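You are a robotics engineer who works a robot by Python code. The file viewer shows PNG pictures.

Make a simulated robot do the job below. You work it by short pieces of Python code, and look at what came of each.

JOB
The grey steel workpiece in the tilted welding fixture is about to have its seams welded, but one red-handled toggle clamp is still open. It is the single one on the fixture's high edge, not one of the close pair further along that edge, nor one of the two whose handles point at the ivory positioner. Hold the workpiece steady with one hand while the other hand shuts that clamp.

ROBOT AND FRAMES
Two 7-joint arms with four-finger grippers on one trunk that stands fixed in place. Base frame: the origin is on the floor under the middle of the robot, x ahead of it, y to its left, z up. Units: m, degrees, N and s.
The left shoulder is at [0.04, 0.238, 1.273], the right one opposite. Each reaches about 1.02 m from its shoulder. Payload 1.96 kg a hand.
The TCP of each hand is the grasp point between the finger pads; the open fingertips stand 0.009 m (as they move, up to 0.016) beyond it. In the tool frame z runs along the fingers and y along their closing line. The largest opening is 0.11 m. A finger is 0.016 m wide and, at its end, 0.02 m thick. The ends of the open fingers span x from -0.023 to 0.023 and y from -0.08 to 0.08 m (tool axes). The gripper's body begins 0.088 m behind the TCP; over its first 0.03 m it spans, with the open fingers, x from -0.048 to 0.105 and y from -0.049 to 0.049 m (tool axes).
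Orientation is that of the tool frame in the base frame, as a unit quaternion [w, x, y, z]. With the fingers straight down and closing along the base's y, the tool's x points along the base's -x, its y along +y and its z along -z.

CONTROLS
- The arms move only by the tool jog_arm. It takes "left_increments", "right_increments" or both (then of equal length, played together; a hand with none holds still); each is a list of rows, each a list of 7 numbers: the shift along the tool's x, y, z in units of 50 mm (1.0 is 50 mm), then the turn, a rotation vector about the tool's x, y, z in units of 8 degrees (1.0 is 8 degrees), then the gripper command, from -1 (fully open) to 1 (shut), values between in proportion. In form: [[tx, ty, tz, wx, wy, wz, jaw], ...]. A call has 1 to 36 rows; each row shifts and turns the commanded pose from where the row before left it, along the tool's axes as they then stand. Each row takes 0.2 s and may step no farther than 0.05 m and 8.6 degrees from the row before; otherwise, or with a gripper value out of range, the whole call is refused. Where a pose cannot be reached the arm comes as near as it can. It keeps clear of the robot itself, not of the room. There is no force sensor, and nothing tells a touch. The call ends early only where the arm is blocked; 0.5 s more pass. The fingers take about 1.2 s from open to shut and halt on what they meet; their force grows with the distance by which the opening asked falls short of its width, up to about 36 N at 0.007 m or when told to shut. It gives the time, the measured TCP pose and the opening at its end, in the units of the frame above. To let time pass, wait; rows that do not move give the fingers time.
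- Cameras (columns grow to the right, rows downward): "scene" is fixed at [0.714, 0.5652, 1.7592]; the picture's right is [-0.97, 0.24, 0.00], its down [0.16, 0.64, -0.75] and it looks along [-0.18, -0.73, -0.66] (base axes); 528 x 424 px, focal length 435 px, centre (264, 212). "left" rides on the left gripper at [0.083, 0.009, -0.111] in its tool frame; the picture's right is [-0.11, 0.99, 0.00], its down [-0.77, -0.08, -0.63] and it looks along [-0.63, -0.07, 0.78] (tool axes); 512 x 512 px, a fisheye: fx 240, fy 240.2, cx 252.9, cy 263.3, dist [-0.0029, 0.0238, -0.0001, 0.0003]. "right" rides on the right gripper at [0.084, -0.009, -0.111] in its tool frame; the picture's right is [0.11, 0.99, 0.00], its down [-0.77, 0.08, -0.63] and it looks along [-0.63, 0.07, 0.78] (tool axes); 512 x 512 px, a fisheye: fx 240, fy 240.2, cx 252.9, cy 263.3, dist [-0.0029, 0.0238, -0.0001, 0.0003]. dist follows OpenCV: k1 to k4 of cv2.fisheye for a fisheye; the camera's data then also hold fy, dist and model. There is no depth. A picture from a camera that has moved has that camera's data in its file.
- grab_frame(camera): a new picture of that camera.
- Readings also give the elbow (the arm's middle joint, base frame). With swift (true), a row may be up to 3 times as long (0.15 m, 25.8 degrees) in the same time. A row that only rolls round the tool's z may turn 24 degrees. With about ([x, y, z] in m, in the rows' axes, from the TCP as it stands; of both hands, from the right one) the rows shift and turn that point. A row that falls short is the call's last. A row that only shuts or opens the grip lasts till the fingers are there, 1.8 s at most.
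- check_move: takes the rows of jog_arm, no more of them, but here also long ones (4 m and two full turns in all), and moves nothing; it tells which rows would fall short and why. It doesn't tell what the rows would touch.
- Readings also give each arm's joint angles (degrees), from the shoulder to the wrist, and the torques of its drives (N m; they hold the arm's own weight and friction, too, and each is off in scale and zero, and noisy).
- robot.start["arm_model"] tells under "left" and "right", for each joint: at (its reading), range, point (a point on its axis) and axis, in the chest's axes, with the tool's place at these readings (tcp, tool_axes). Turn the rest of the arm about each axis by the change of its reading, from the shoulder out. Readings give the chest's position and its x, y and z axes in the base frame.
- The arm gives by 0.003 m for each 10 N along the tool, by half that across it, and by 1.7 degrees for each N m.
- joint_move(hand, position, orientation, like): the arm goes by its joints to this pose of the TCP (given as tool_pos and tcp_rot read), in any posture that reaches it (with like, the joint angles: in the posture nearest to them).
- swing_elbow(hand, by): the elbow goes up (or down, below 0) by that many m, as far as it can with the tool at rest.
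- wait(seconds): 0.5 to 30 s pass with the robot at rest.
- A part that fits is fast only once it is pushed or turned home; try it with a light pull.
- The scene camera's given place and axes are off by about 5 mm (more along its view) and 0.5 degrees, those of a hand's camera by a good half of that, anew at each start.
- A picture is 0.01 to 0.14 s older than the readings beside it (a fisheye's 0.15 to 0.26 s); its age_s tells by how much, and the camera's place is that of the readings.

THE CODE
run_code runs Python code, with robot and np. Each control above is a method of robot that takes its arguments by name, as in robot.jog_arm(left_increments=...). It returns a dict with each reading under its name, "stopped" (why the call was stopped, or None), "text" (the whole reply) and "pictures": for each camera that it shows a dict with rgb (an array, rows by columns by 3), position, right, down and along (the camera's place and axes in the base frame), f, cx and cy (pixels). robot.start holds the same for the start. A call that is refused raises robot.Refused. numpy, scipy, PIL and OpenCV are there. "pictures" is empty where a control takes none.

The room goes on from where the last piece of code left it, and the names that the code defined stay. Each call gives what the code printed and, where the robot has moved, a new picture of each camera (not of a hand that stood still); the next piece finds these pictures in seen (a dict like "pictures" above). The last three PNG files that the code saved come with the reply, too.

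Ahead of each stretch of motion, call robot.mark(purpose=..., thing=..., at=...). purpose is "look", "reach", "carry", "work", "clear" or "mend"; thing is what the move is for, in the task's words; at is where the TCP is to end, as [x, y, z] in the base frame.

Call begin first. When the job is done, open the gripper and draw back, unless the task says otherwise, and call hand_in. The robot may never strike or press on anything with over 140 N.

Request:
begin()

```text
The code runs in /workdir/runs/start0.
time: 0.0
left_tool_pos: [0.315, 0.1846, 1.3687]
left_tcp_rot: [0.0, -0.025, 1.0, -0.002]
left_grip_width: 0.1099
left_joint angles: [121.0, 40.9, -65.9, 125.5, -95.1, 138.0, -131.7]
left_joint torques: [19.33, -5.9, 6.14, -6.34, 0.13, 0.05, 0.29]
left_elbow: [0.3371, 0.5074, 1.4666]
right_tool_pos: [0.3506, -0.1012, 1.4274]
right_tcp_rot: [-0.002, -0.023, 1.0, 0.001]
right_grip_width: 0.1099
right_joint angles: [128.4, 28.8, -73.2, 110.1, -95.3, 136.3, -140.1]
right_joint torques: [20.47, -2.95, 8.29, -6.11, 0.19, 0.15, 0.02]
right_elbow: [0.3503, -0.4244, 1.5281]
chest position: [-0.0003, 0.0, 1.2731]
chest axes: [[1.0, 0.0, 0.0], [0.0, 1.0, 0.0], [0.0, 0.0, 1.0]]
at 0 s; pictures: scene, right, left
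```

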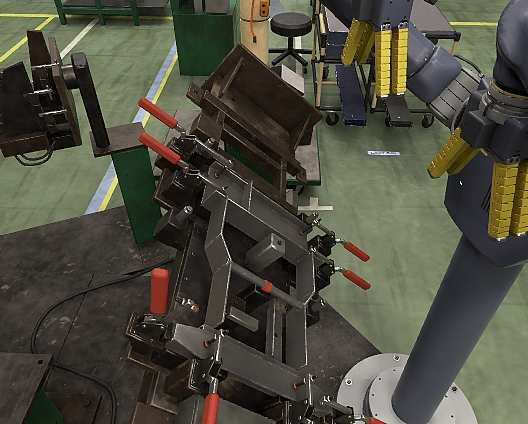

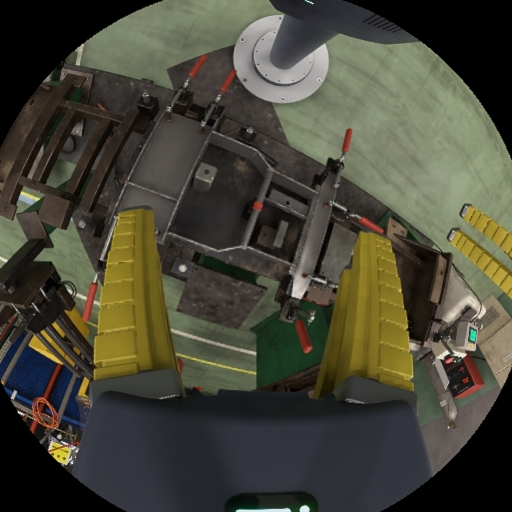

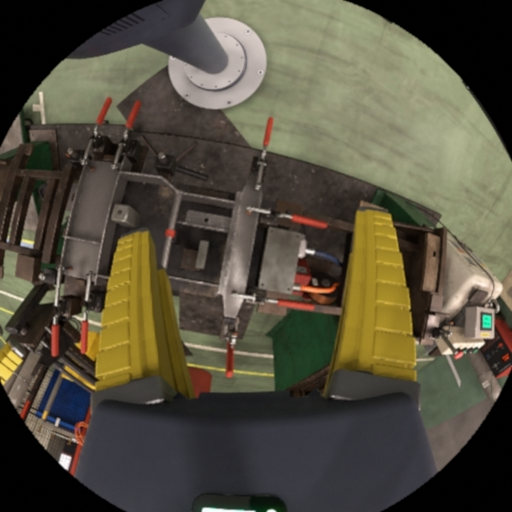

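```python
import cv2, json
from PIL import Image
S=robot.start
print(S.keys())
for k,v in S['pictures'].items():
    print(k,{a:(b if a!='rgb' else b.shape) for a,b in v.items()})
print(S['arm_model'])
def crop(pic,x0,y0,x1,y1,name,s=None,grid=True,gamma=1.0):
    im=pic['rgb'][y0:y1,x0:x1]
    if s is None: s=int(1100/max(x1-x0,y1-y0))
    im=(255*(im/255.)**gamma).astype(np.uint8)
    im=cv2.resize(im,None,fx=s,fy=s,interpolation=cv2.INTER_CUBIC)
    if grid:
        step=10 if (x1-x0)<=160 else 20 if (x1-x0)<=300 else 50
        for x in range((x0+step-1)//step*step,x1,step):
            X=int((x-x0+0.5)*s); cv2.line(im,(X,0),(X,8),(255,255,0),1); cv2.putText(im,str(x),(X-12,20),cv2.FONT_HERSHEY_SIMPLEX,0.4,(255,255,0),1)
        for y in range((y0+step-1)//step*step,y1,step):
            Y=int((y-y0+0.5)*s); cv2.line(im,(0,Y),(8,Y),(255,255,0),1); cv2.putText(im,str(y),(10,Y+4),cv2.FONT_HERSHEY_SIMPLEX,0.4,(255,255,0),1)
    Image.fromarray(im).save(name)
P0=S['pictures']
crop(P0['scene'],100,64,400,424,'a.png',3,gamma=0.7)
crop(P0['right'],70,30,430,380,'b.png',3,gamma=0.7)
crop(P0['left'],30,70,390,400,'c.png',3,gamma=0.7)
```

```text
dict_keys(['stopped', 'text', 'time', 'left_tool_pos', 'left_tcp_rot', 'left_grip_width', 'left_joint angles', 'left_joint torques', 'left_elbow', 'right_tool_pos', 'right_tcp_rot', 'right_grip_width', 'right_joint angles', 'right_joint torques', 'right_elbow', 'chest position', 'chest axes', 'pictures', 'arm_model'])
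scene {'position': array([0.714 , 0.5652, 1.7592]), 'right': array([-0.9706,  0.2405,  0.    ]), 'down': array([ 0.1588,  0.6408, -0.7511]), 'along': array([-0.1807, -0.729 , -0.6602]), 'f': 435.3, 'cx': 264.0, 'cy': 212.0, 'age_s': 0.063, 'rgb': (424, 528, 3)}
right {'position': array([ 0.2682, -0.1148,  1.5385]), 'right': array([-0.1531,  0.9882,  0.0035]), 'down': array([0.7677, 0.1167, 0.6301]), 'along': array([ 0.6222,  0.0992, -0.7766]), 'f': 240.0, 'cx': 252.9, 'cy': 263.3, 'fy': 240.2, 'dist': array([-0.0029,  0.0238, -0.0001,  0.0003]), 'model': 'fisheye', 'age_s': 0.187, 'rgb': (512, 512, 3)}
left {'position': array([0.2315, 0.1908, 1.48  ]), 'right': array([ 0.0564,  0.9984, -0.0026]), 'down': array([ 0.7764, -0.0422,  0.6288]), 'along': array([ 0.6277, -0.0375, -0.7776]), 'f': 240.0, 'cx': 252.9, 'cy': 263.3, 'fy': 240.2, 'dist': array([-0.0029,  0.0238, -0.0001,  0.0003]), 'model': 'fisheye', 'age_s': 0.166, 'rgb': (512, 512, 3)}
{'left': {'at': [121.04, 40.88, -65.92, 125.5, -95.15, 138.03, -131.72], 'range': [[-66.0, 170.0], [-23.0, 147.0], [-147.0, 147.0], [2.0, 144.0], [-164.0, 164.0], [-164.0, 164.0], [-172.0, 172.0]], 'point': [[0.04, 0.1611, 0.0], [0.04, 0.2383, 0.0], [0.126, 0.3252, 0.0518], [0.3366, 0.5051, 0.1943], [0.3455, 0.4059, 0.2514], [0.315, 0.1859, 0.3236], [0.3149, 0.1858, 0.2686]], 'axis': [[0.0, -1.0, 0.0], [-0.5157, 0.0, 0.8568], [-0.6478, -0.6545, -0.3899], [0.6996, -0.3085, -0.6445], [0.1308, 0.942, -0.309], [0.6169, 0.6089, 0.4987], [0.0008, 0.0017, 1.0]], 'slides': [False, False, False, False, False, False, False], 'tcp': [0.3148, 0.1855, 0.0957], 'tool_axes': [[-0.9987, -0.0503, 0.0008], [-0.0503, 0.9987, -0.0016], [-0.0008, -0.0017, -1.0]]}, 'right': {'at': [128.35, 28.79, -73.23, 110.08, -95.29, 136.3, -140.11], 'range': [[-66.0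, 170.0], [-23.0, 147.0], [-147.0, 147.0], [2.0, 144.0], [-164.0, 164.0], [-164.0, 164.0], [-172.0, 172.0]], 'point': [[0.04, -0.1611, 0.0], [0.04, -0.2383, 0.0], [0.1312, -0.3022, 0.0722], [0.3502, -0.4237, 0.2576], [0.3665, -0.3243, 0.3127], [0.3515, -0.1016, 0.3815], [0.3514, -0.1015, 0.3265]], 'axis': [[0.0, -1.0, 0.0], [0.6205, 0.0, -0.7842], [0.6873, -0.4816, 0.5438], [-0.7031, -0.2529, 0.6646], [-0.0644, 0.9534, 0.2946], [-0.5867, 0.6387, -0.4978], [-0.0011, 0.0027, -1.0]], 'slides': [False, False, False, False, False, False, False], 'tcp': [0.3512, -0.101, 0.1536], 'tool_axes': [[-0.9989, -0.0474, 0.001], [-0.0474, 0.9989, 0.0027], [-0.0011, 0.0027, -1.0]]}}
at 0 s; pictures: a.png, b.png, c.png
```

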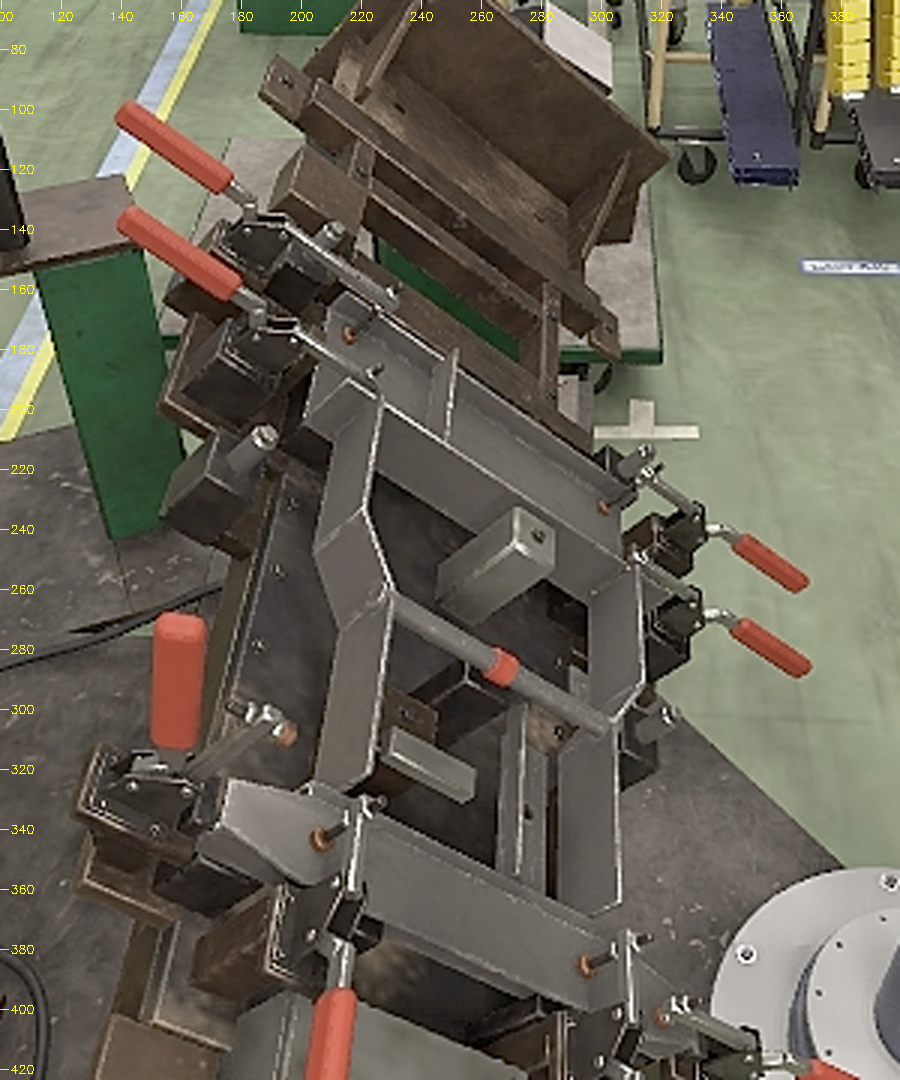

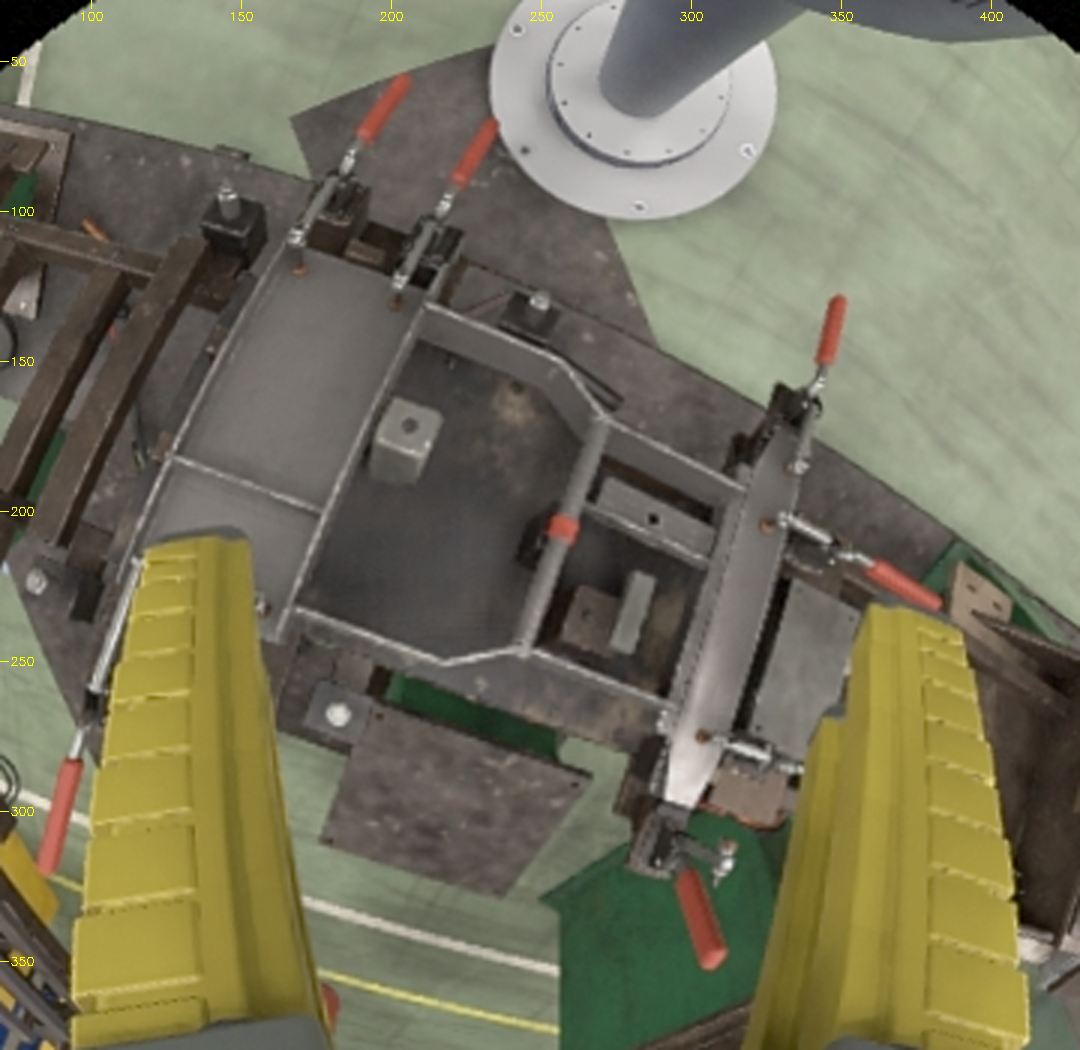

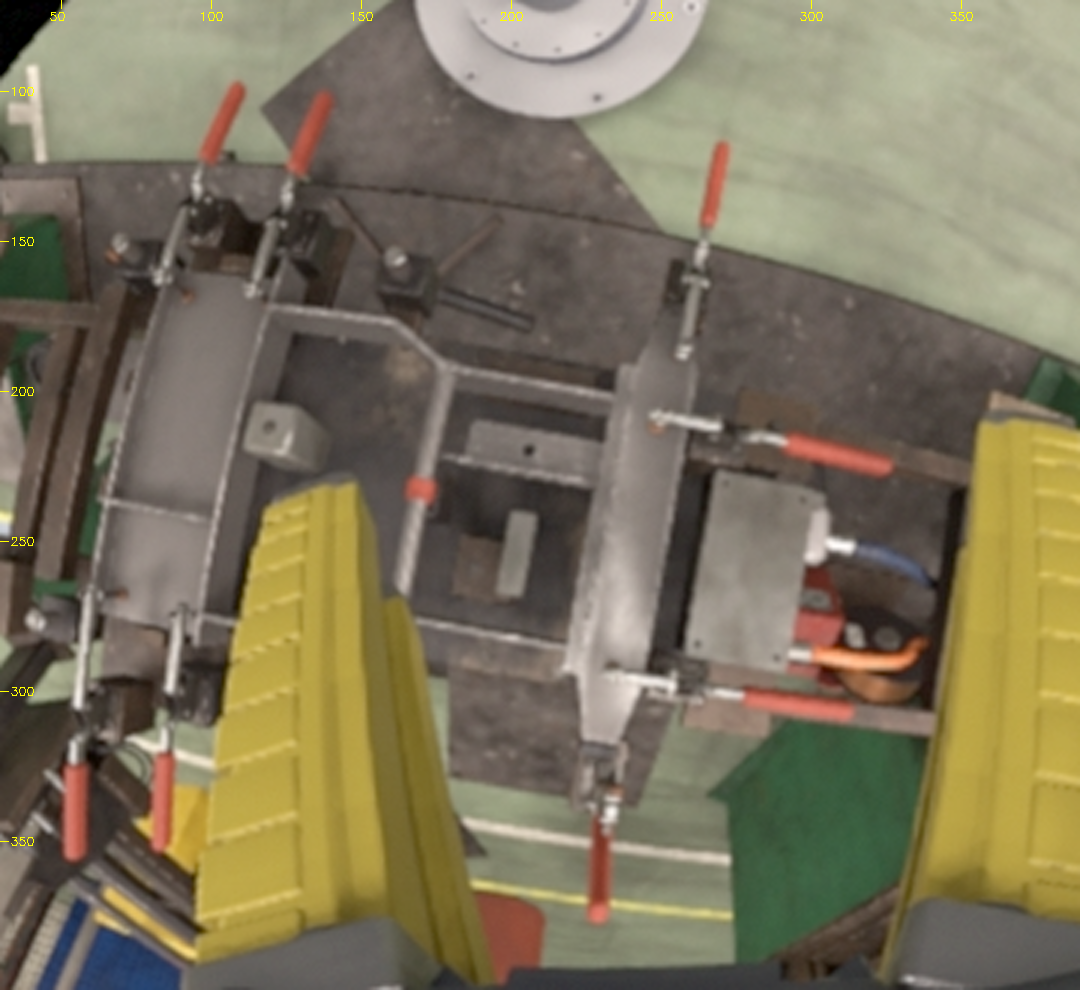

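```python
crop(P0['scene'],115,255,235,385,'a.png',8,gamma=0.7)
crop(P0['right'],260,260,340,365,'b.png',10,gamma=0.7)
crop(P0['left'],195,280,275,385,'c.png',10,gamma=0.7)
```

```text
at 0 s; pictures: a.png, b.png, c.png
```

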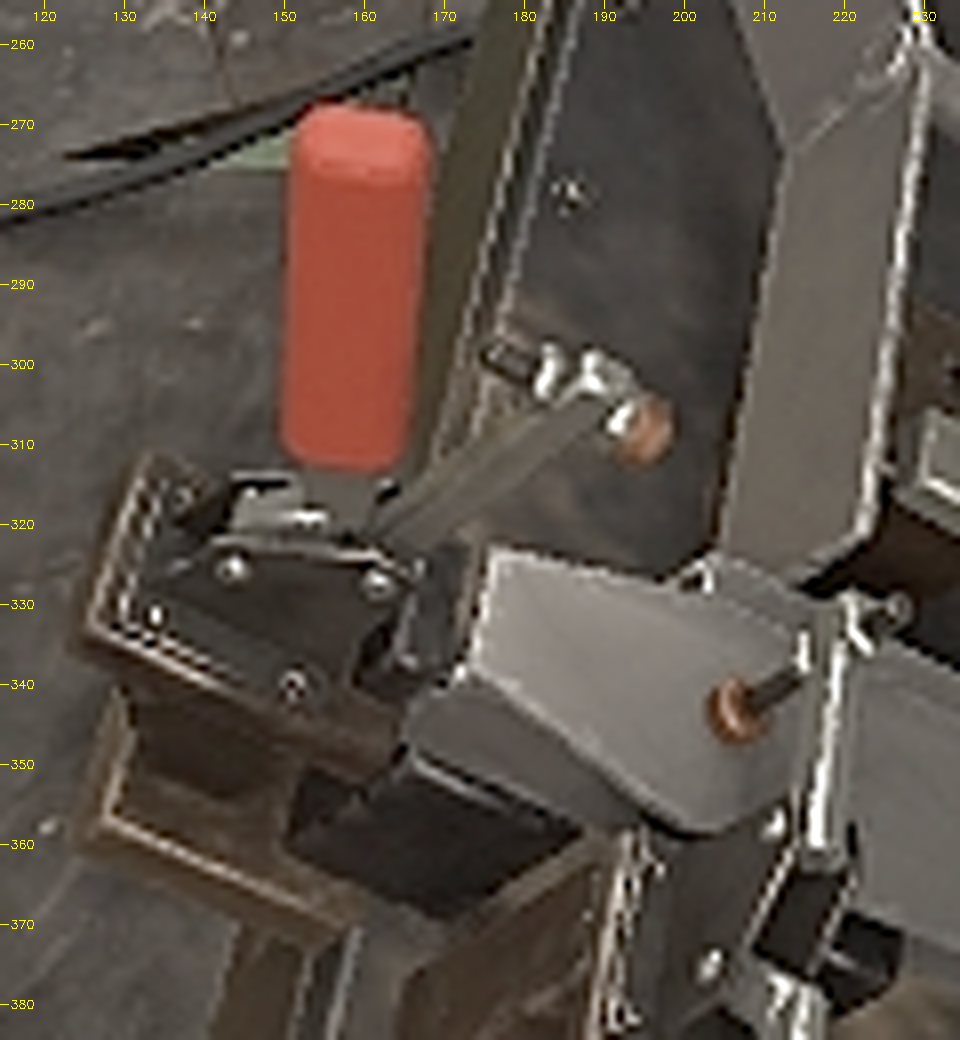

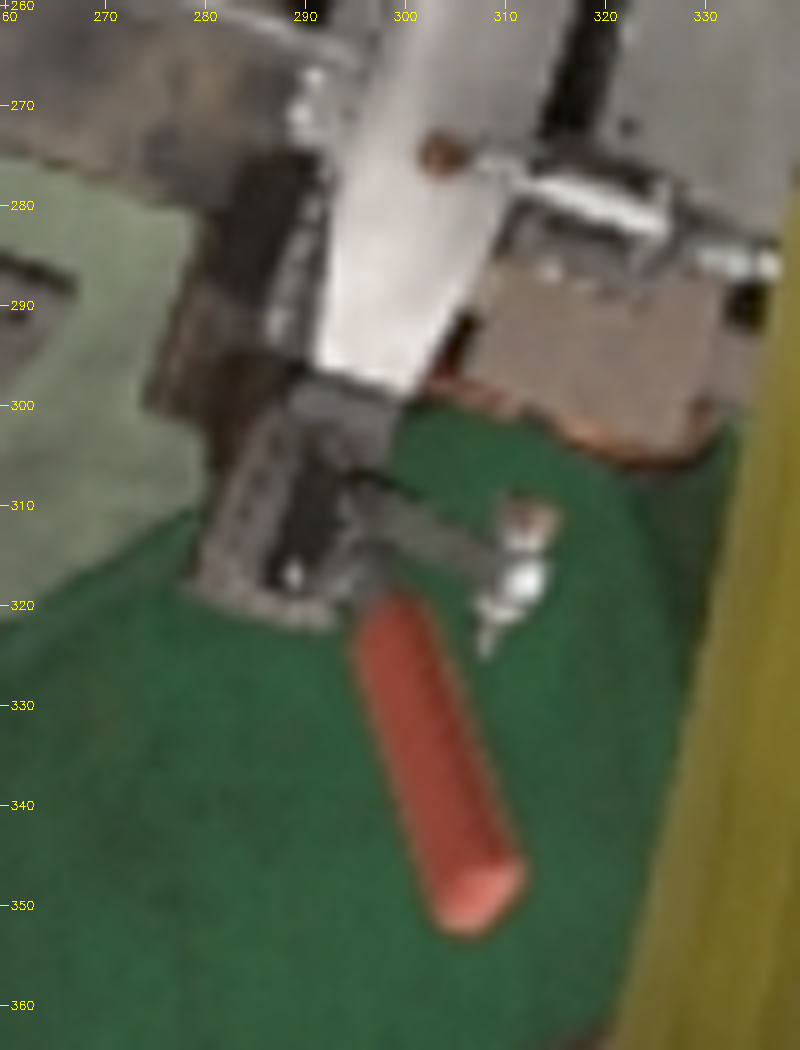

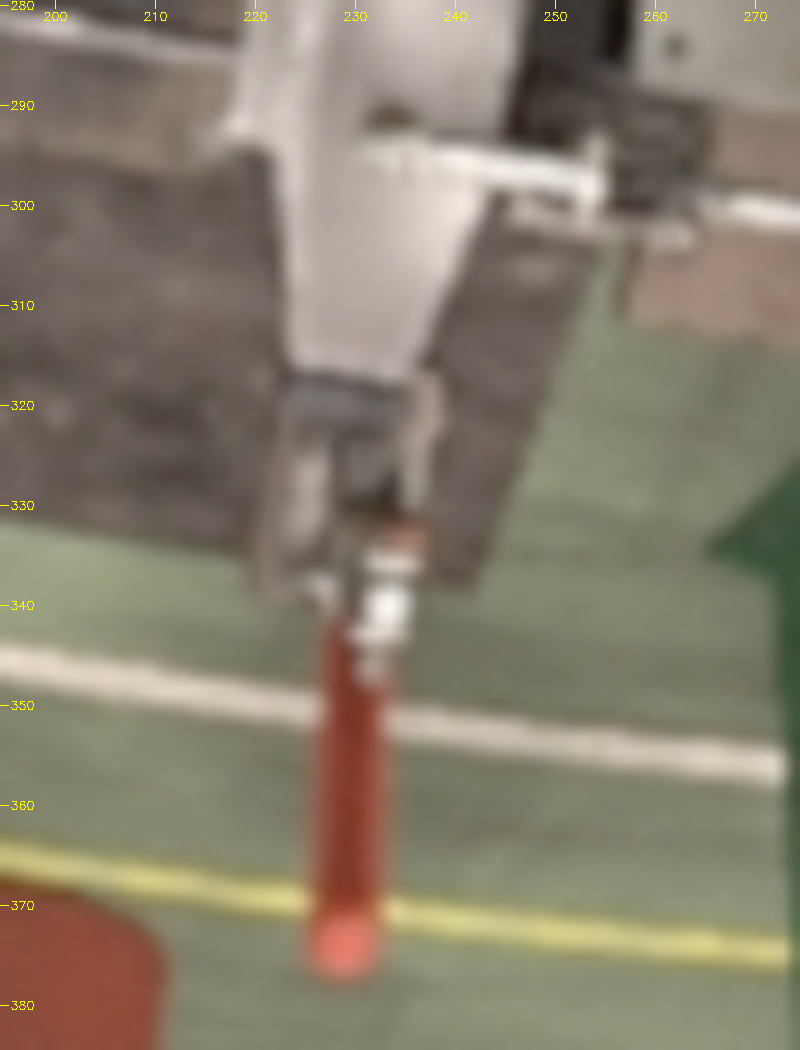

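```python
np.set_printoptions(precision=4,suppress=True)
def ray(p,u,v):
    if p.get('model')=='fisheye':
        x=(u-p['cx'])/p['f']; y=(v-p['cy'])/p['fy']; td=np.hypot(x,y); k=p['dist']; t=td
        for _ in range(20):
            t-= (t*(1+k[0]*t**2+k[1]*t**4+k[2]*t**6+k[3]*t**8)-td)/(1+3*k[0]*t**2+5*k[1]*t**4+7*k[2]*t**6+9*k[3]*t**8)
        c=np.array([np.sin(t)*x/max(td,1e-9),np.sin(t)*y/max(td,1e-9),np.cos(t)])
    else:
        c=np.array([(u-p['cx'])/p['f'],(v-p['cy'])/p['f'],1.])
    d=c[0]*np.array(p['right'])+c[1]*np.array(p['down'])+c[2]*np.array(p['along'])
    return np.array(p['position']),d/np.linalg.norm(d)
def proj(p,X):
    d=np.array(X)-p['position']; c=np.array([d@p['right'],d@p['down'],d@p['along']])
    if p.get('model')=='fisheye':
        r=np.hypot(c[0],c[1]); t=np.arctan2(r,c[2]); k=p['dist']; td=t*(1+k[0]*t**2+k[1]*t**4+k[2]*t**6+k[3]*t**8)
        return np.array([p['cx']+p['f']*td*c[0]/r,p['cy']+p['fy']*td*c[1]/r])
    return np.array([p['cx']+p['f']*c[0]/c[2],p['cy']+p['f']*c[1]/c[2]])
def tri(obs):
    A=np.zeros((3,3));b=np.zeros(3)
    for p,u,v in obs:
        o,d=ray(p,u,v); M=np.eye(3)-np.outer(d,d); A+=M;b+=M@o
    X=np.linalg.solve(A,b)
    return X,[np.round(proj(p,X)-[u,v],1).tolist() for p,u,v in obs]
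sc,rc,lc=P0['scene'],P0['right'],P0['left']
pts={
'htip':[(sc,159.7,271.8),(rc,307.5,349),(lc,228.8,374)],
'hbase':[(sc,157.5,310),(rc,298,321)],
'pad':[(sc,194.5,308.3),(rc,312.3,311),(lc,234.5,333)],
'armend':[(sc,186,302),(rc,311.5,317.5),(lc,233,340)],
'wtipA':[(sc,176,323.5),(rc,291.3,296),(lc,223.5,316)],
'wtipB':[(sc,173,339),(rc,300.7,298.7),(lc,235.5,317.5)],
'pad2':[(sc,206.5,343),(rc,303.5,275),(lc,233.5,291.5)],
'red':[(sc,267,285.5),(rc,257.3,205.8),(lc,169.7,233)],
'h1tip':[(sc,140,102),(rc,85.5,319.5),(lc,54,354)],
'h2tip':[(sc,140.5,136),(lc,83,352)],
'h2base':[(sc,177.5,160),(lc,84,321)],
'h1base':[(sc,175,124.5),(rc,93.5,283),(lc,54.5,325)],
'l1tip':[(sc,368,258),(rc,204.5,55.5),(lc,109,98)],
'l2tip':[(sc,368.5,286.5),(rc,233.5,70.5),(lc,138.5,101)],
'l3tip':[(rc,349,129),(lc,270.5,118)],
'l3base':[(sc,369,419),(rc,345,150),(lc,265.5,144)],
'post':[(sc,279,242),(rc,206,171.5),(lc,119,211.5)],
'pad3':[(sc,294.5,385.5),(rc,325.5,204.5),(lc,248,212)],
'rodlow':[(sc,301,305),(rc,270,170),(lc,178.5,193)],
'rodhi':[(sc,230,262),(rc,244.5,246)],
}
T={}
for k,o in pts.items():
    T[k],e=tri(o); print(k,T[k],e)
```

```text
htip [0.7615 0.099  1.2394] [[2.2, 4.3], [-0.4, 0.9], [-1.8, 1.2]]
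hbase [0.7794 0.0895 1.1394] [[2.5, 2.1], [-1.3, 1.4]]
pad [0.718  0.1123 1.1489] [[2.4, 4.1], [-0.3, 0.7], [-2.1, 1.3]]
armend [0.7286 0.109  1.1635] [[3.5, 4.8], [-1.0, 1.0], [-1.8, 1.7]]
wtipA [0.756  0.0738 1.0642] [[2.6, 3.5], [-0.7, 0.7], [-1.4, 1.1]]
wtipB [0.7642 0.1059 1.0639] [[2.7, 3.9], [-0.6, 0.8], [-1.7, 1.2]]
pad2 [0.7054 0.1034 1.0217] [[3.3, 4.4], [-0.7, 0.4], [-2.1, 2.1]]
red [ 0.5454 -0.0597  0.9505] [[2.7, 3.4], [-0.7, 1.3], [-2.2, 1.2]]
h1tip [ 0.7743 -0.4855  1.2327] [[1.1, 4.1], [-1.4, 1.7], [-0.9, 0.7]]
h2tip [ 0.784  -0.3741  1.2041] [[0.3, 3.1], [-1.7, 1.4]]
h2base [ 0.7068 -0.3499  1.1387] [[0.4, 2.9], [-1.8, 1.4]]
h1base [ 0.6968 -0.4612  1.1696] [[1.1, 4.4], [-1.1, 2.4], [-1.9, 0.5]]
l1tip [ 0.1431 -0.2864  0.7015] [[2.9, 2.4], [-0.7, 1.6], [-2.3, 1.1]]
l2tip [ 0.1822 -0.1893  0.6837] [[2.9, 2.5], [-0.4, 1.0], [-2.4, 1.4]]
l3tip [0.296  0.2409 0.675 ] [[0.0, -0.2], [0.0, 0.2]]
l3base [0.3716 0.2123 0.7565] [[4.8, 2.7], [-0.9, 0.9], [-2.0, 1.4]]
post [ 0.4734 -0.2088  0.9294] [[2.9, 3.5], [-1.3, 1.3], [-2.0, 1.6]]
pad3 [0.5372 0.1537 0.8771] [[4.1, 3.0], [-1.1, 1.1], [-1.6, 1.2]]
rodlow [ 0.4622 -0.0365  0.8778] [[3.7, 3.5], [-1.0, 1.5], [-2.5, 1.5]]
rodhi [ 0.6257 -0.0838  1.0338] [[2.3, 1.7], [-1.6, 1.8]]
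at 0 s; pictures: none, as the robot has not moved
```

```python
crop(P0['scene'],280,200,480,424,'a.png',5,gamma=0.7)
crop(P0['right'],150,10,370,240,'b.png',5,gamma=0.7)
crop(P0['left'],70,10,290,240,'c.png',5,gamma=0.7)
```

```text
at 0 s; pictures: a.png, b.png, c.png
```

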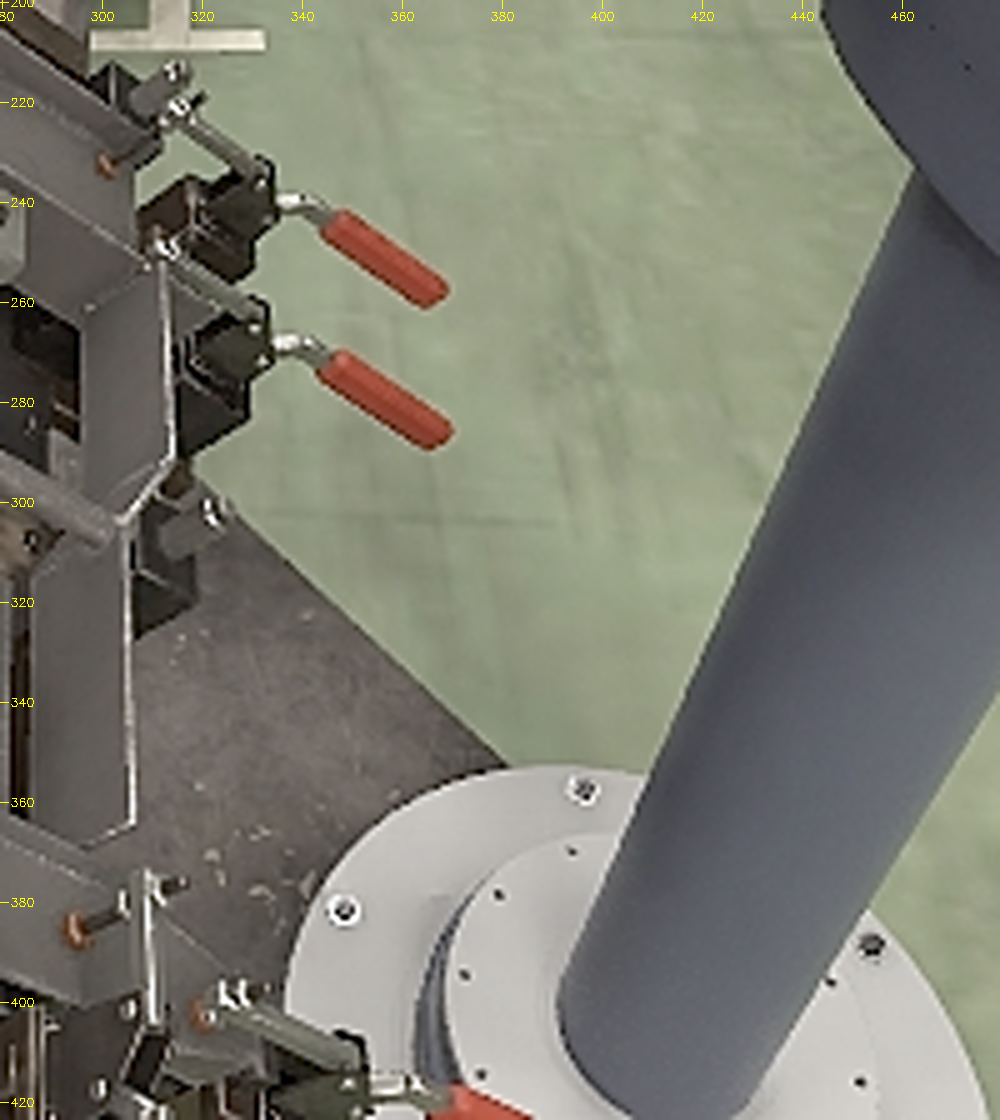

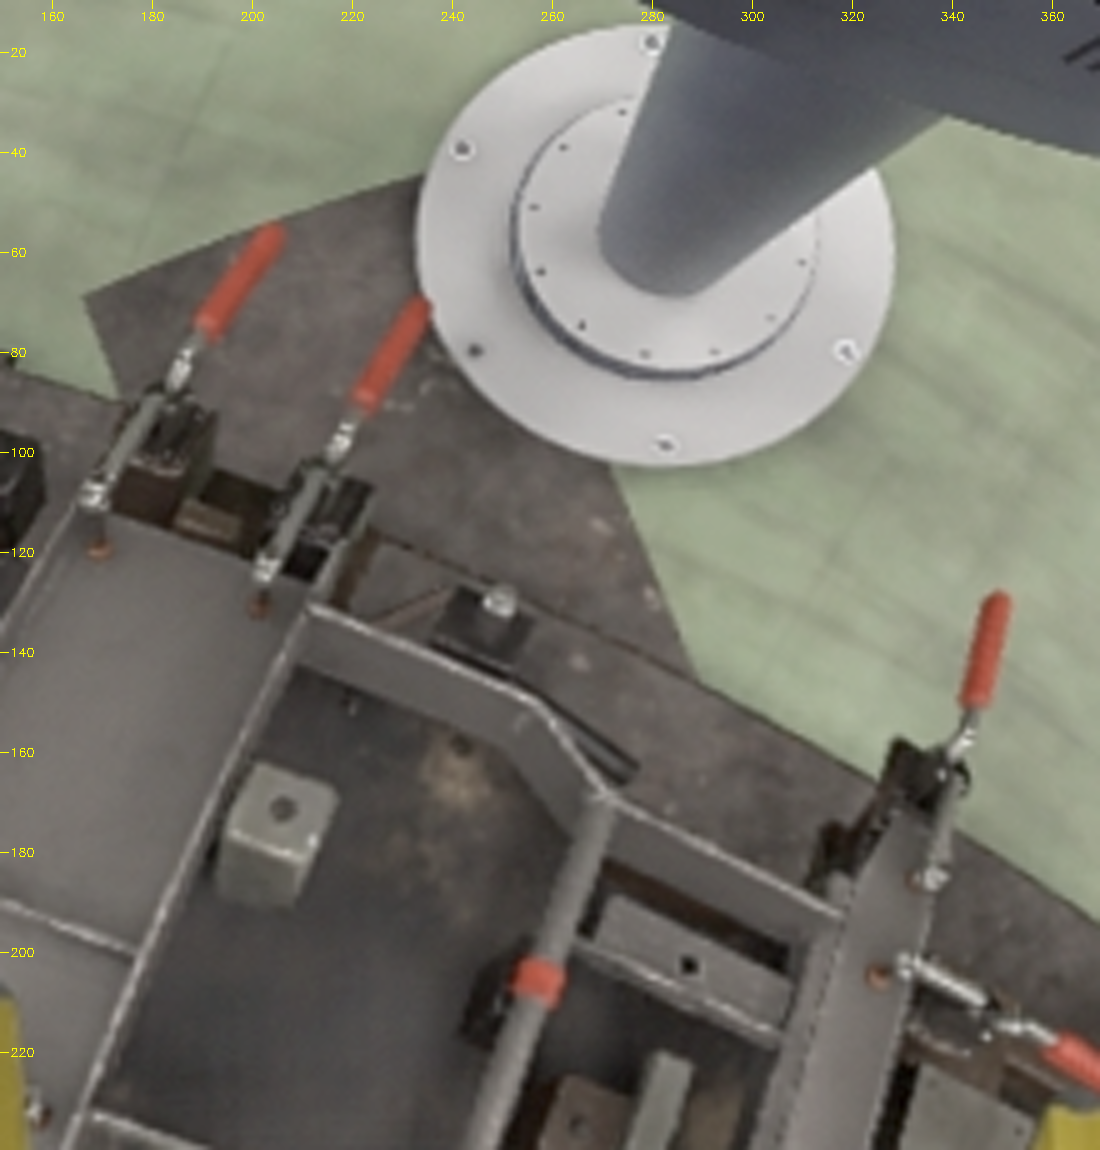

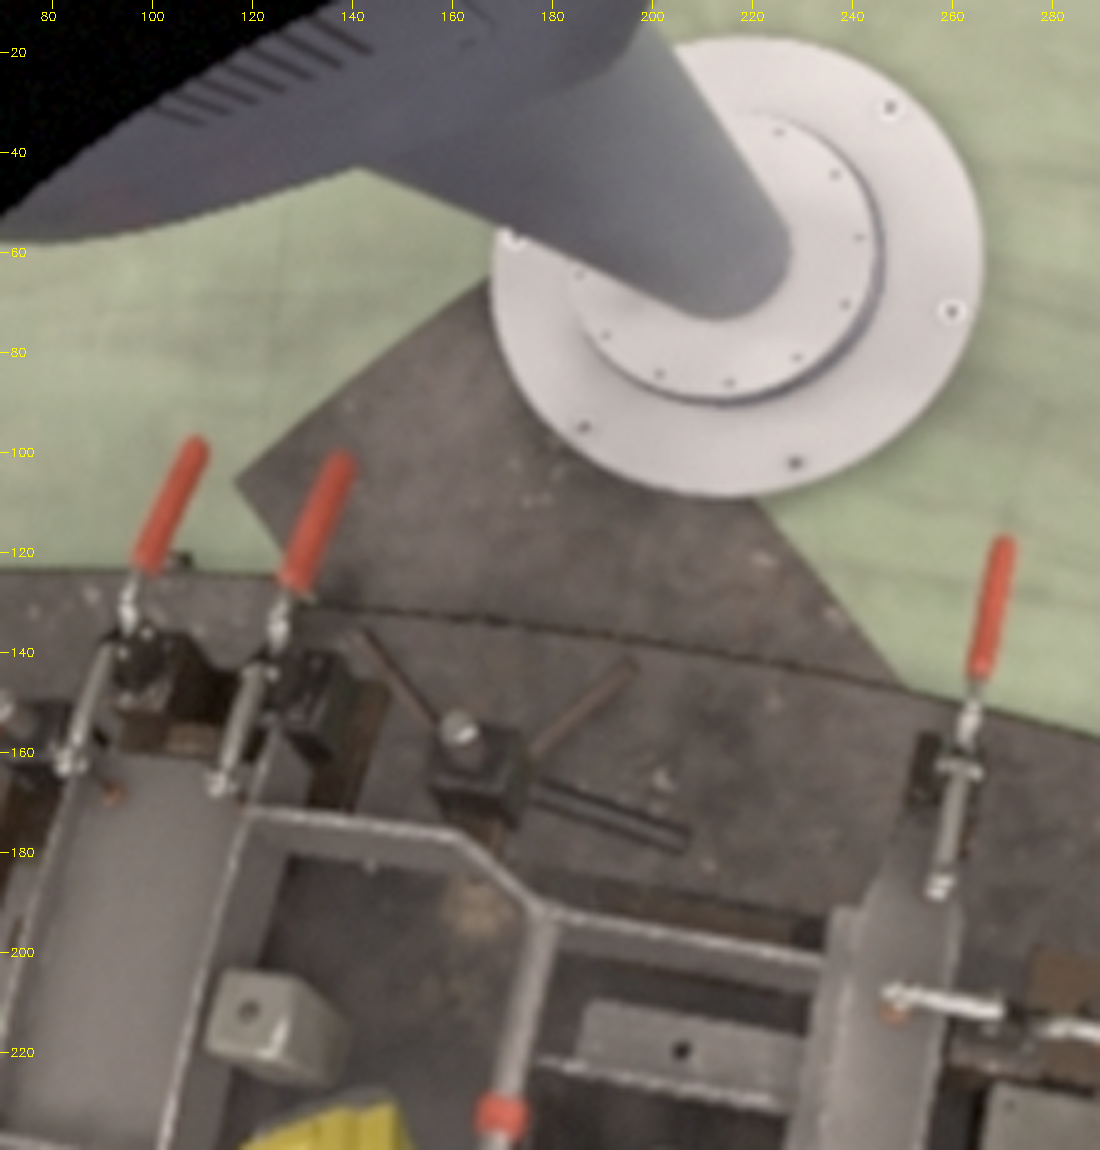

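```python
def onz(p,u,v,z):
    o,d=ray(p,u,v); return o+d*(z-o[2])/d[2]
for p,l in [(rc,[(242,39.2),(244.5,79.6),(282.6,98.2),(318.8,79.6),(280,17.8)]),(lc,[(186.5,95),(228.7,102.2),(259.8,71.7),(247.5,30.8),(172.5,56.5)]),(sc,[(348.4,381.6),(396.4,357.4),(453.8,388.3)])]:
    for u,v in l:
        X=onz(p,u,v,0.03); print(X,np.hypot(*X[:2]).round(3),np.degrees(np.arctan2(X[1],X[0])).round(1))
    print()
```

```text
[-0.0855 -0.225   0.03  ] 0.241 -110.8
[ 0.1573 -0.1749  0.03  ] 0.235 -48.0
[0.232  0.0595 0.03  ] 0.24 14.4
[0.0683 0.2454 0.03  ] 0.255 74.4
[-0.2529 -0.0401  0.03  ] 0.256 -171.0

[ 0.1625 -0.1846  0.03  ] 0.246 -48.6
[0.2377 0.051  0.03  ] 0.243 12.1
[0.0708 0.2335 0.03  ] 0.244 73.1
[-0.1738  0.1813  0.03  ] 0.251 133.8
[-0.0822 -0.2385  0.03  ] 0.252 -109.0

[ 0.1568 -0.2201  0.03  ] 0.27 -54.5
[-0.0886 -0.2733  0.03  ] 0.287 -108.0
[-0.2535 -0.0886  0.03  ] 0.269 -160.7
at 0 s; pictures: none, as the robot has not moved
```

```python
from scipy.optimize import least_squares
from scipy.spatial.transform import Rotation as Rot
def adj(p,d):
    q=dict(p); R=np.array([p['right'],p['down'],p['along']]).T
    R2=R@Rot.from_rotvec(d[3:6]).as_matrix()
    q['position']=np.array(p['position'])+R@d[:3]; q['right'],q['down'],q['along']=R2.T
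    return q
C={'s':sc,'r':rc,'l':lc}
obs={
'htip':[('s',159.7,271.8),('r',307.5,349),('l',228.8,374)],
'pad':[('s',194.5,308.3),('r',312.3,311),('l',234.5,333)],
'wtipA':[('s',175.5,323.2),('r',291.3,296),('l',223.5,316)],
'wtipB':[('s',172.5,339),('r',300.7,298.7),('l',235.5,317.5)],
'pad2':[('s',206.5,343),('r',303.5,275),('l',233.5,291.7)],
'red':[('s',267,285.5),('r',257.3,205.8),('l',169.8,232.7)],
'h1tip':[('s',140,102),('r',85.5,319.5),('l',54,354)],
'l1tip':[('s',367,258.5),('r',204.5,55.5),('l',109,98)],
'l2tip':[('s',367.5,286.7),('r',233.5,70.5),('l',138.3,101)],
'l1base':[('s',346.5,244.5),('r',191,75.5),('l',98.8,122)],
'l2base':[('s',345.5,272.5),('r',222.5,90),('l',128.3,126)],
'post':[('s',279,242),('r',206,171.2),('l',119.3,211.5)],
'pad3':[('s',294.7,385.5),('r',325.2,204.6),('l',248.3,212)],
'pad4':[('s',301,232.5),('r',169.3,119.3),('l',92,168)],
'pin':[('s',322,302),('r',249.5,129.5),('l',161.5,155.3)],
'hole':[('s',275.5,334),('r',287.3,202.4),('l',206,219.5)],
'corner':[('r',166,68.6),('l',116.3,105.8)],
'bend':[('s',314,291),('r',257,150),('l',161,177)],
'jl':[('s',312,251),('r',211.5,131),('l',119,172)],
}
bol=[('r',-2,242,39.2),('r',-1,244.5,79.6),('r',0,282.6,98.2),('r',1,318.8,79.6),('r',3,280,17.8),('l',-1,186.5,95),('l',0,228.7,102.2),('l',1,259.8,71.7),('l',2,247.5,30.8),('l',-2,172.5,56.5),('s',-1,348.4,381.6),('s',-2,396.4,357.4),('s',3,453.8,388.3)]
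keys=list(obs)
X0=np.array([tri([(C[c],u,v) for c,u,v in obs[k]])[0] for k in keys])
sig={'s':np.array([.005,.005,.008]+[np.radians(.5)]*3),'r':np.array([.003]*3+[np.radians(.3)]*3),'l':np.array([.003]*3+[np.radians(.3)]*3)}
def res(x,ret=False):
    D={c:x[6*i:6*i+6] for i,c in enumerate('srl')}; A={c:adj(C[c],D[c]) for c in D}
    r=[D[c]/sig[c] for c in D]
    a0,rad,z=x[18:21]; X=x[21:].reshape(-1,3)
    for c,k,u,v in bol:
        a=a0+k*np.pi/3; r.append((proj(A[c],[rad*np.cos(a),rad*np.sin(a),z])-[u,v])/0.5)
    for k,Xk in zip(keys,X):
        for c,u,v in obs[k]: r.append((proj(A[c],Xk)-[u,v])/0.6)
    r.append([(z-0.03)/0.02])
    if ret: return A,D,X
    return np.concatenate(r)
sol=least_squares(res,np.r_[np.zeros(18),0.22,0.245,0.03,X0.ravel()],loss='soft_l1',x_scale=0.01)
A,D,X=res(sol.x,True)
for c in D: print(c,D[c][:3],np.degrees(D[c][3:]))
print(sol.x[18:21], np.sqrt(np.mean(sol.fun**2)))
for k,Xk in zip(keys,X): print(k,Xk,[np.round(proj(A[c],Xk)-[u,v],1).tolist() for c,u,v in obs[k]])
print(sol.fun[18:44].round(1))
```

```text
s [ 0.0013  0.0018 -0.0053] [-0.6658  0.2011  0.096 ]
r [-0.0003 -0.0001  0.0011] [-0.17   -0.1149 -0.3202]
l [-0.001   0.0008 -0.0001] [-0.0881 -0.0801  0.0898]
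[0.2102 0.2449 0.0472] 0.35494432043537066
htip [0.7633 0.1008 1.2365] [[-0.0, -0.1], [0.0, 0.1], [0.1, -0.2]]
pad [0.7206 0.1146 1.1448] [[-0.1, -0.0], [0.3, -0.0], [-0.2, -0.1]]
wtipA [0.7601 0.0757 1.0587] [[0.0, -0.1], [-0.2, -0.0], [0.5, -0.1]]
wtipB [0.7687 0.108  1.0583] [[0.0, -0.0], [-0.2, 0.1], [0.1, -0.1]]
pad2 [0.7094 0.1055 1.0161] [[0.2, 0.3], [-0.1, -0.2], [-0.3, 0.7]]
red [ 0.5478 -0.0589  0.9413] [[-0.2, -0.0], [0.3, -0.1], [-0.2, -0.1]]
h1tip [ 0.7722 -0.4809  1.2316] [[0.0, -0.2], [-0.1, -0.2], [0.5, 0.1]]
l1tip [ 0.1385 -0.2958  0.6705] [[0.1, -0.2], [-0.1, 0.3], [0.2, -0.2]]
l2tip [ 0.1792 -0.1954  0.655 ] [[0.0, 0.1], [0.0, -0.2], [-0.0, 0.2]]
l1base [ 0.2137 -0.3159  0.7361] [[-0.2, 0.0], [0.1, -0.2], [-0.1, 0.1]]
l2base [ 0.2551 -0.2146  0.7245] [[0.3, 0.1], [-0.2, 0.2], [0.0, -0.0]]
post [ 0.475  -0.2096  0.9192] [[0.0, 0.2], [0.0, -0.0], [-0.2, 0.1]]
pad3 [0.5413 0.1571 0.8647] [[0.0, -0.0], [-0.2, 0.3], [0.1, -0.2]]
pad4 [ 0.3567 -0.3611  0.7818] [[-0.1, 0.0], [0.1, -0.1], [-0.1, 0.1]]
pin [ 0.3717 -0.1107  0.7484] [[0.2, 0.3], [0.0, 0.1], [-0.5, 0.1]]
hole [0.5507 0.0339 0.8775] [[-0.1, -0.0], [0.2, -0.1], [-0.1, 0.0]]
corner [ 0.1242 -0.6635 -0.0091] [[0.0, 0.3], [-0.1, -0.2]]
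bend [ 0.4145 -0.0817  0.8503] [[0.0, -0.2], [-0.1, 0.1], [0.3, -0.1]]
jl [ 0.3752 -0.2142  0.8527] [[-0.1, 0.2], [0.2, 0.1], [-0.6, -0.1]]
[-0.4 -0.4 -0.1 -0.3  0.2  0.5  0.1 -0.2 -0.5  0.  -0.2 -0.3 -0.1 -0.1
  0.4  0.   0.4  0.8  0.4  0.3  0.4 -0.2 -0.5  0.1  0.  -0.1]
at 0 s; pictures: none, as the robot has not moved
```

```python
DD=D
sa,ra,la=A['s'],A['r'],A['l']
crop(P0['scene'],125,85,255,215,'a.png',8,gamma=0.6)
crop(P0['scene'],180,310,400,424,'b.png',5,gamma=0.6)
crop(P0['scene'],180,180,330,380,'c.png',5,gamma=0.6)
```

```text
at 0 s; pictures: a.png, b.png, c.png
```

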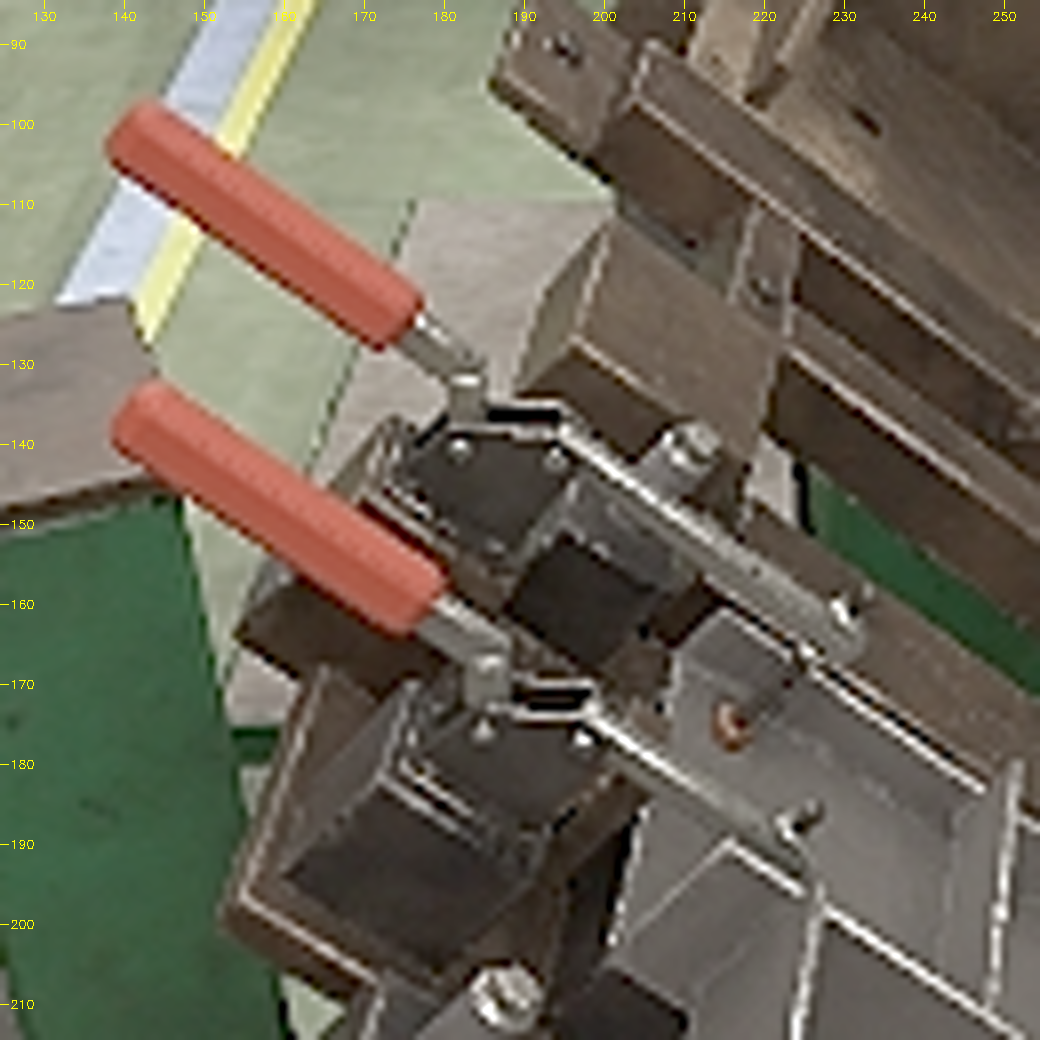

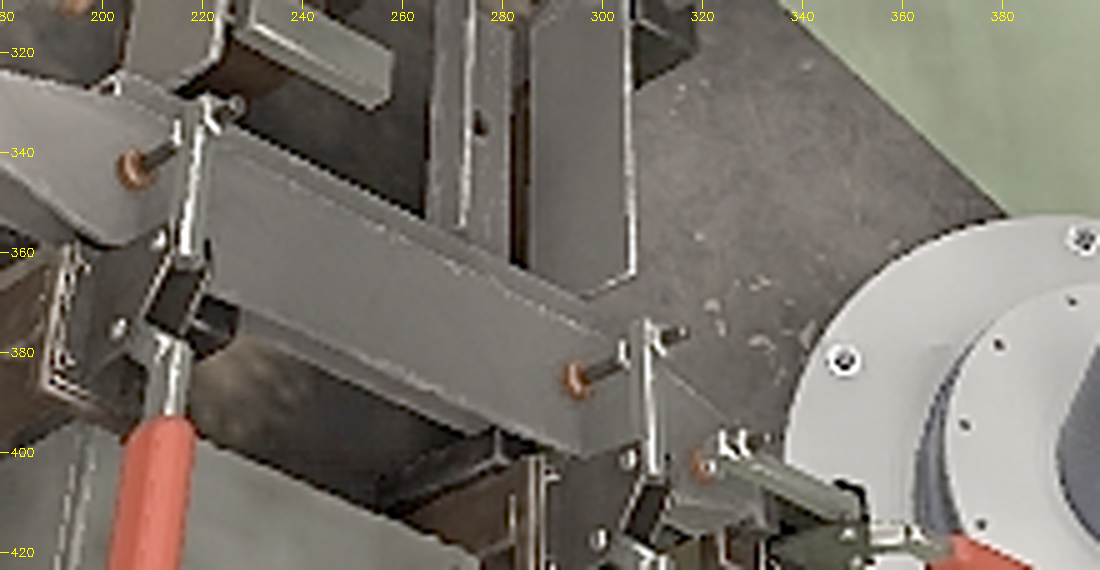

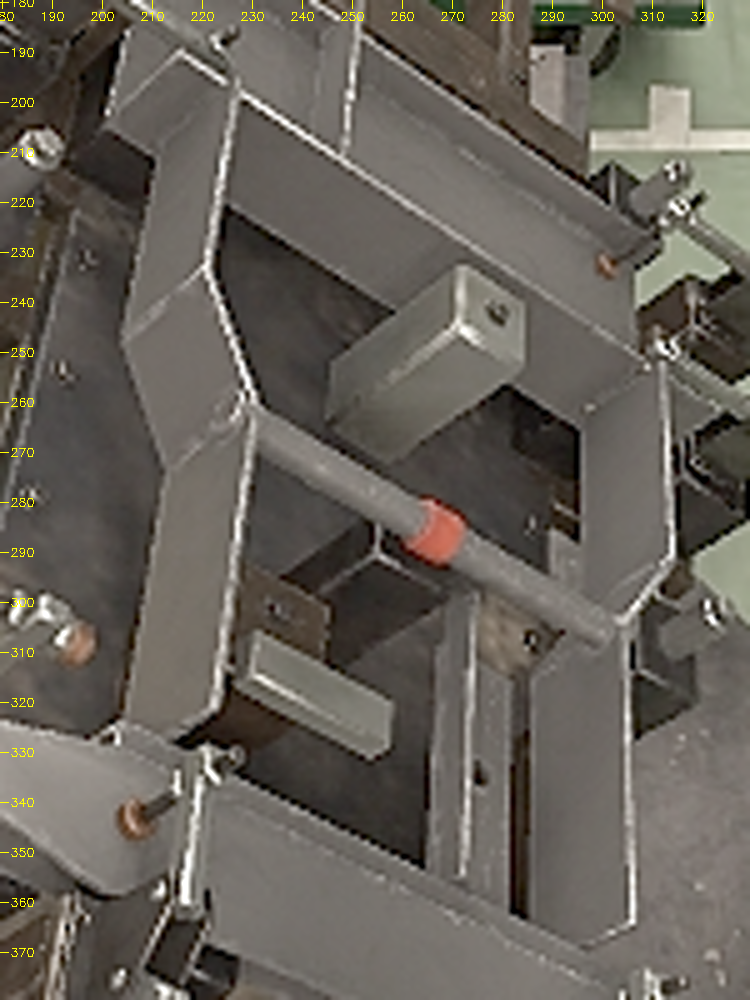

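```python
pp={
'jh':[(sa,227,197.5),(ra,168,232.3),(la,97,277)],
'bendh':[(sa,221.2,233),(ra,218.5,250.3)],
'bendh2':[(sa,229.5,259.5),(ra,244.5,247)],
'jl':[(sa,312,251),(ra,211.5,131),(la,119,172)],
'bend':[(sa,314,291),(ra,257,150),(la,161,177)],
'bend2':[(sa,304.5,303.5),(ra,270.5,168.5),(la,178,191.5)],
'endl':[(sa,306,364),(ra,317,192.5),(la,233.5,202)],
'endh':[(sa,223,321),(ra,291.5,264.5),(la,218,284.5)],
'rib1':[(sa,251.5,186.5),(ra,127,182),(la,64,236.5)],
'rib2':[(sa,248.5,211),(ra,176.5,200.5),(la,98.5,243)],
'h2tip':[(sa,140.7,136),(la,83,352)],
'h2base':[(sa,177,160.5),(la,84,321.5)],
'h1tip':[(sa,140.3,100.7),(ra,85.5,320),(la,54,355)],
'h1base':[(sa,174.5,125),(ra,93.5,283),(la,54.5,325)],
'l3tip':[(ra,349,128.5),(la,270.5,117.5)],
'l3base':[(sa,369,419),(ra,345,150.5),(la,265.5,144.5)],
'p1base':[(sa,211,396),(la,278,301.5)],
'p2base':[(ra,359,219),(la,292,218)],
'p2tip':[(ra,383,231),(la,326.5,225.5)],
}
for k,o in pp.items():
    T[k],e=tri(o); print(k,T[k],e)
for k,Xk in zip(keys,X):
    if k not in pp: T[k]=Xk
Q=np.array([T[k] for k in ['jh','bendh','bendh2','jl','bend','bend2','endl','endh','rib1','rib2']])
c=Q.mean(0); U,Sv,Vt=np.linalg.svd(Q-c); n=Vt[2]*np.sign(Vt[2][2]); print(n,(Q-c)@n)
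for a,b in [('jh','jl'),('bendh','bend'),('bendh2','bend2'),('endh','endl'),('h1tip','h1base'),('h2tip','h2base'),('l1base','l1tip'),('l2base','l2tip'),('l3base','l3tip'),('pad2','pad3'),('endl','bend2'),('endh','bendh2'),('bend','jl'),('wtipB','wtipA')]:
    d=T[a]-T[b]; print(a,b,np.linalg.norm(d).round(4),d/np.linalg.norm(d))
```

```text
jh [ 0.5989 -0.2749  1.0513] [[-0.6, -1.0], [0.7, 0.9], [-0.1, -1.5]]
bendh [ 0.6338 -0.1467  1.0515] [[0.4, 0.3], [-0.3, 0.3]]
bendh2 [ 0.6282 -0.0814  1.0301] [[0.2, 0.2], [-0.1, 0.1]]
jl [ 0.3753 -0.2139  0.8527] [[-0.1, 0.3], [0.3, 0.1], [-0.5, -0.1]]
bend [ 0.4144 -0.0817  0.8504] [[0.0, -0.2], [-0.1, 0.1], [0.3, -0.1]]
bend2 [ 0.4574 -0.0349  0.8709] [[-0.1, 0.3], [0.3, 0.1], [-0.5, -0.1]]
endl [0.5044 0.1181 0.8699] [[-0.4, -0.1], [0.2, 0.1], [-0.1, -0.3]]
endh [0.6737 0.0639 1.0173] [[-1.7, 0.0], [1.8, -0.3], [-1.5, -0.4]]
rib1 [ 0.5051 -0.42    0.9622] [[-1.1, -2.4], [0.9, -0.4], [1.2, -1.2]]
rib2 [ 0.5391 -0.2756  0.9842] [[1.3, 1.1], [-1.2, -0.5], [0.4, 1.5]]
h2tip [ 0.7806 -0.3686  1.2009] [[0.0, -0.2], [0.1, -0.1]]
h2base [ 0.7056 -0.3444  1.1354] [[-0.1, -0.8], [0.5, -0.4]]
h1tip [ 0.7705 -0.4786  1.2354] [[0.2, 0.1], [-0.2, 0.2], [0.2, -0.1]]
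h1base [ 0.6969 -0.459   1.1667] [[-0.2, -0.1], [0.4, 0.3], [-0.3, -0.4]]
l3tip [0.2972 0.2404 0.6625] [[0.0, -0.2], [0.0, 0.2]]
l3base [0.3744 0.2175 0.739 ] [[0.4, 0.1], [-0.2, 0.1], [0.0, 0.1]]
p1base [0.7169 0.227  1.0502] [[0.3, 0.5], [-0.3, 0.2]]
p2base [0.5555 0.2794 0.8866] [[-0.0, -0.0], [-0.0, 0.0]]
p2tip [0.5709 0.3768 0.9058] [[0.0, 0.2], [-0.1, -0.2]]
[-0.6307  0.1528  0.7608] [ 0.011   0.0088  0.006   0.0102  0.0041 -0.0003 -0.0073 -0.0102 -0.0198
 -0.0024]
jh jl 0.3052 [ 0.7325 -0.1999  0.6508]
bendh bend 0.3046 [ 0.7201 -0.2134  0.6602]
bendh2 bend2 0.2381 [ 0.7174 -0.1953  0.6688]
endh endl 0.231 [ 0.7331 -0.2345  0.6384]
h1tip h1base 0.1026 [ 0.7177 -0.191   0.6697]
h2tip h2base 0.1024 [ 0.7313 -0.2366  0.6397]
l1base l1tip 0.1018 [ 0.7387 -0.1972  0.6446]
l2base l2tip 0.1048 [ 0.7249 -0.1832  0.6641]
l3base l3tip 0.111 [ 0.6947 -0.2062  0.6891]
pad2 pad3 0.232 [ 0.7247 -0.2222  0.6523]
endl bend2 0.16 [ 0.2933  0.956  -0.0065]
endh bendh2 0.1528 [ 0.2975  0.9511 -0.0838]
bend jl 0.1378 [ 0.2834  0.9589 -0.0162]
wtipB wtipA 0.0335 [ 0.2565  0.9664 -0.0144]
at 0 s; pictures: none, as the robot has not moved
```

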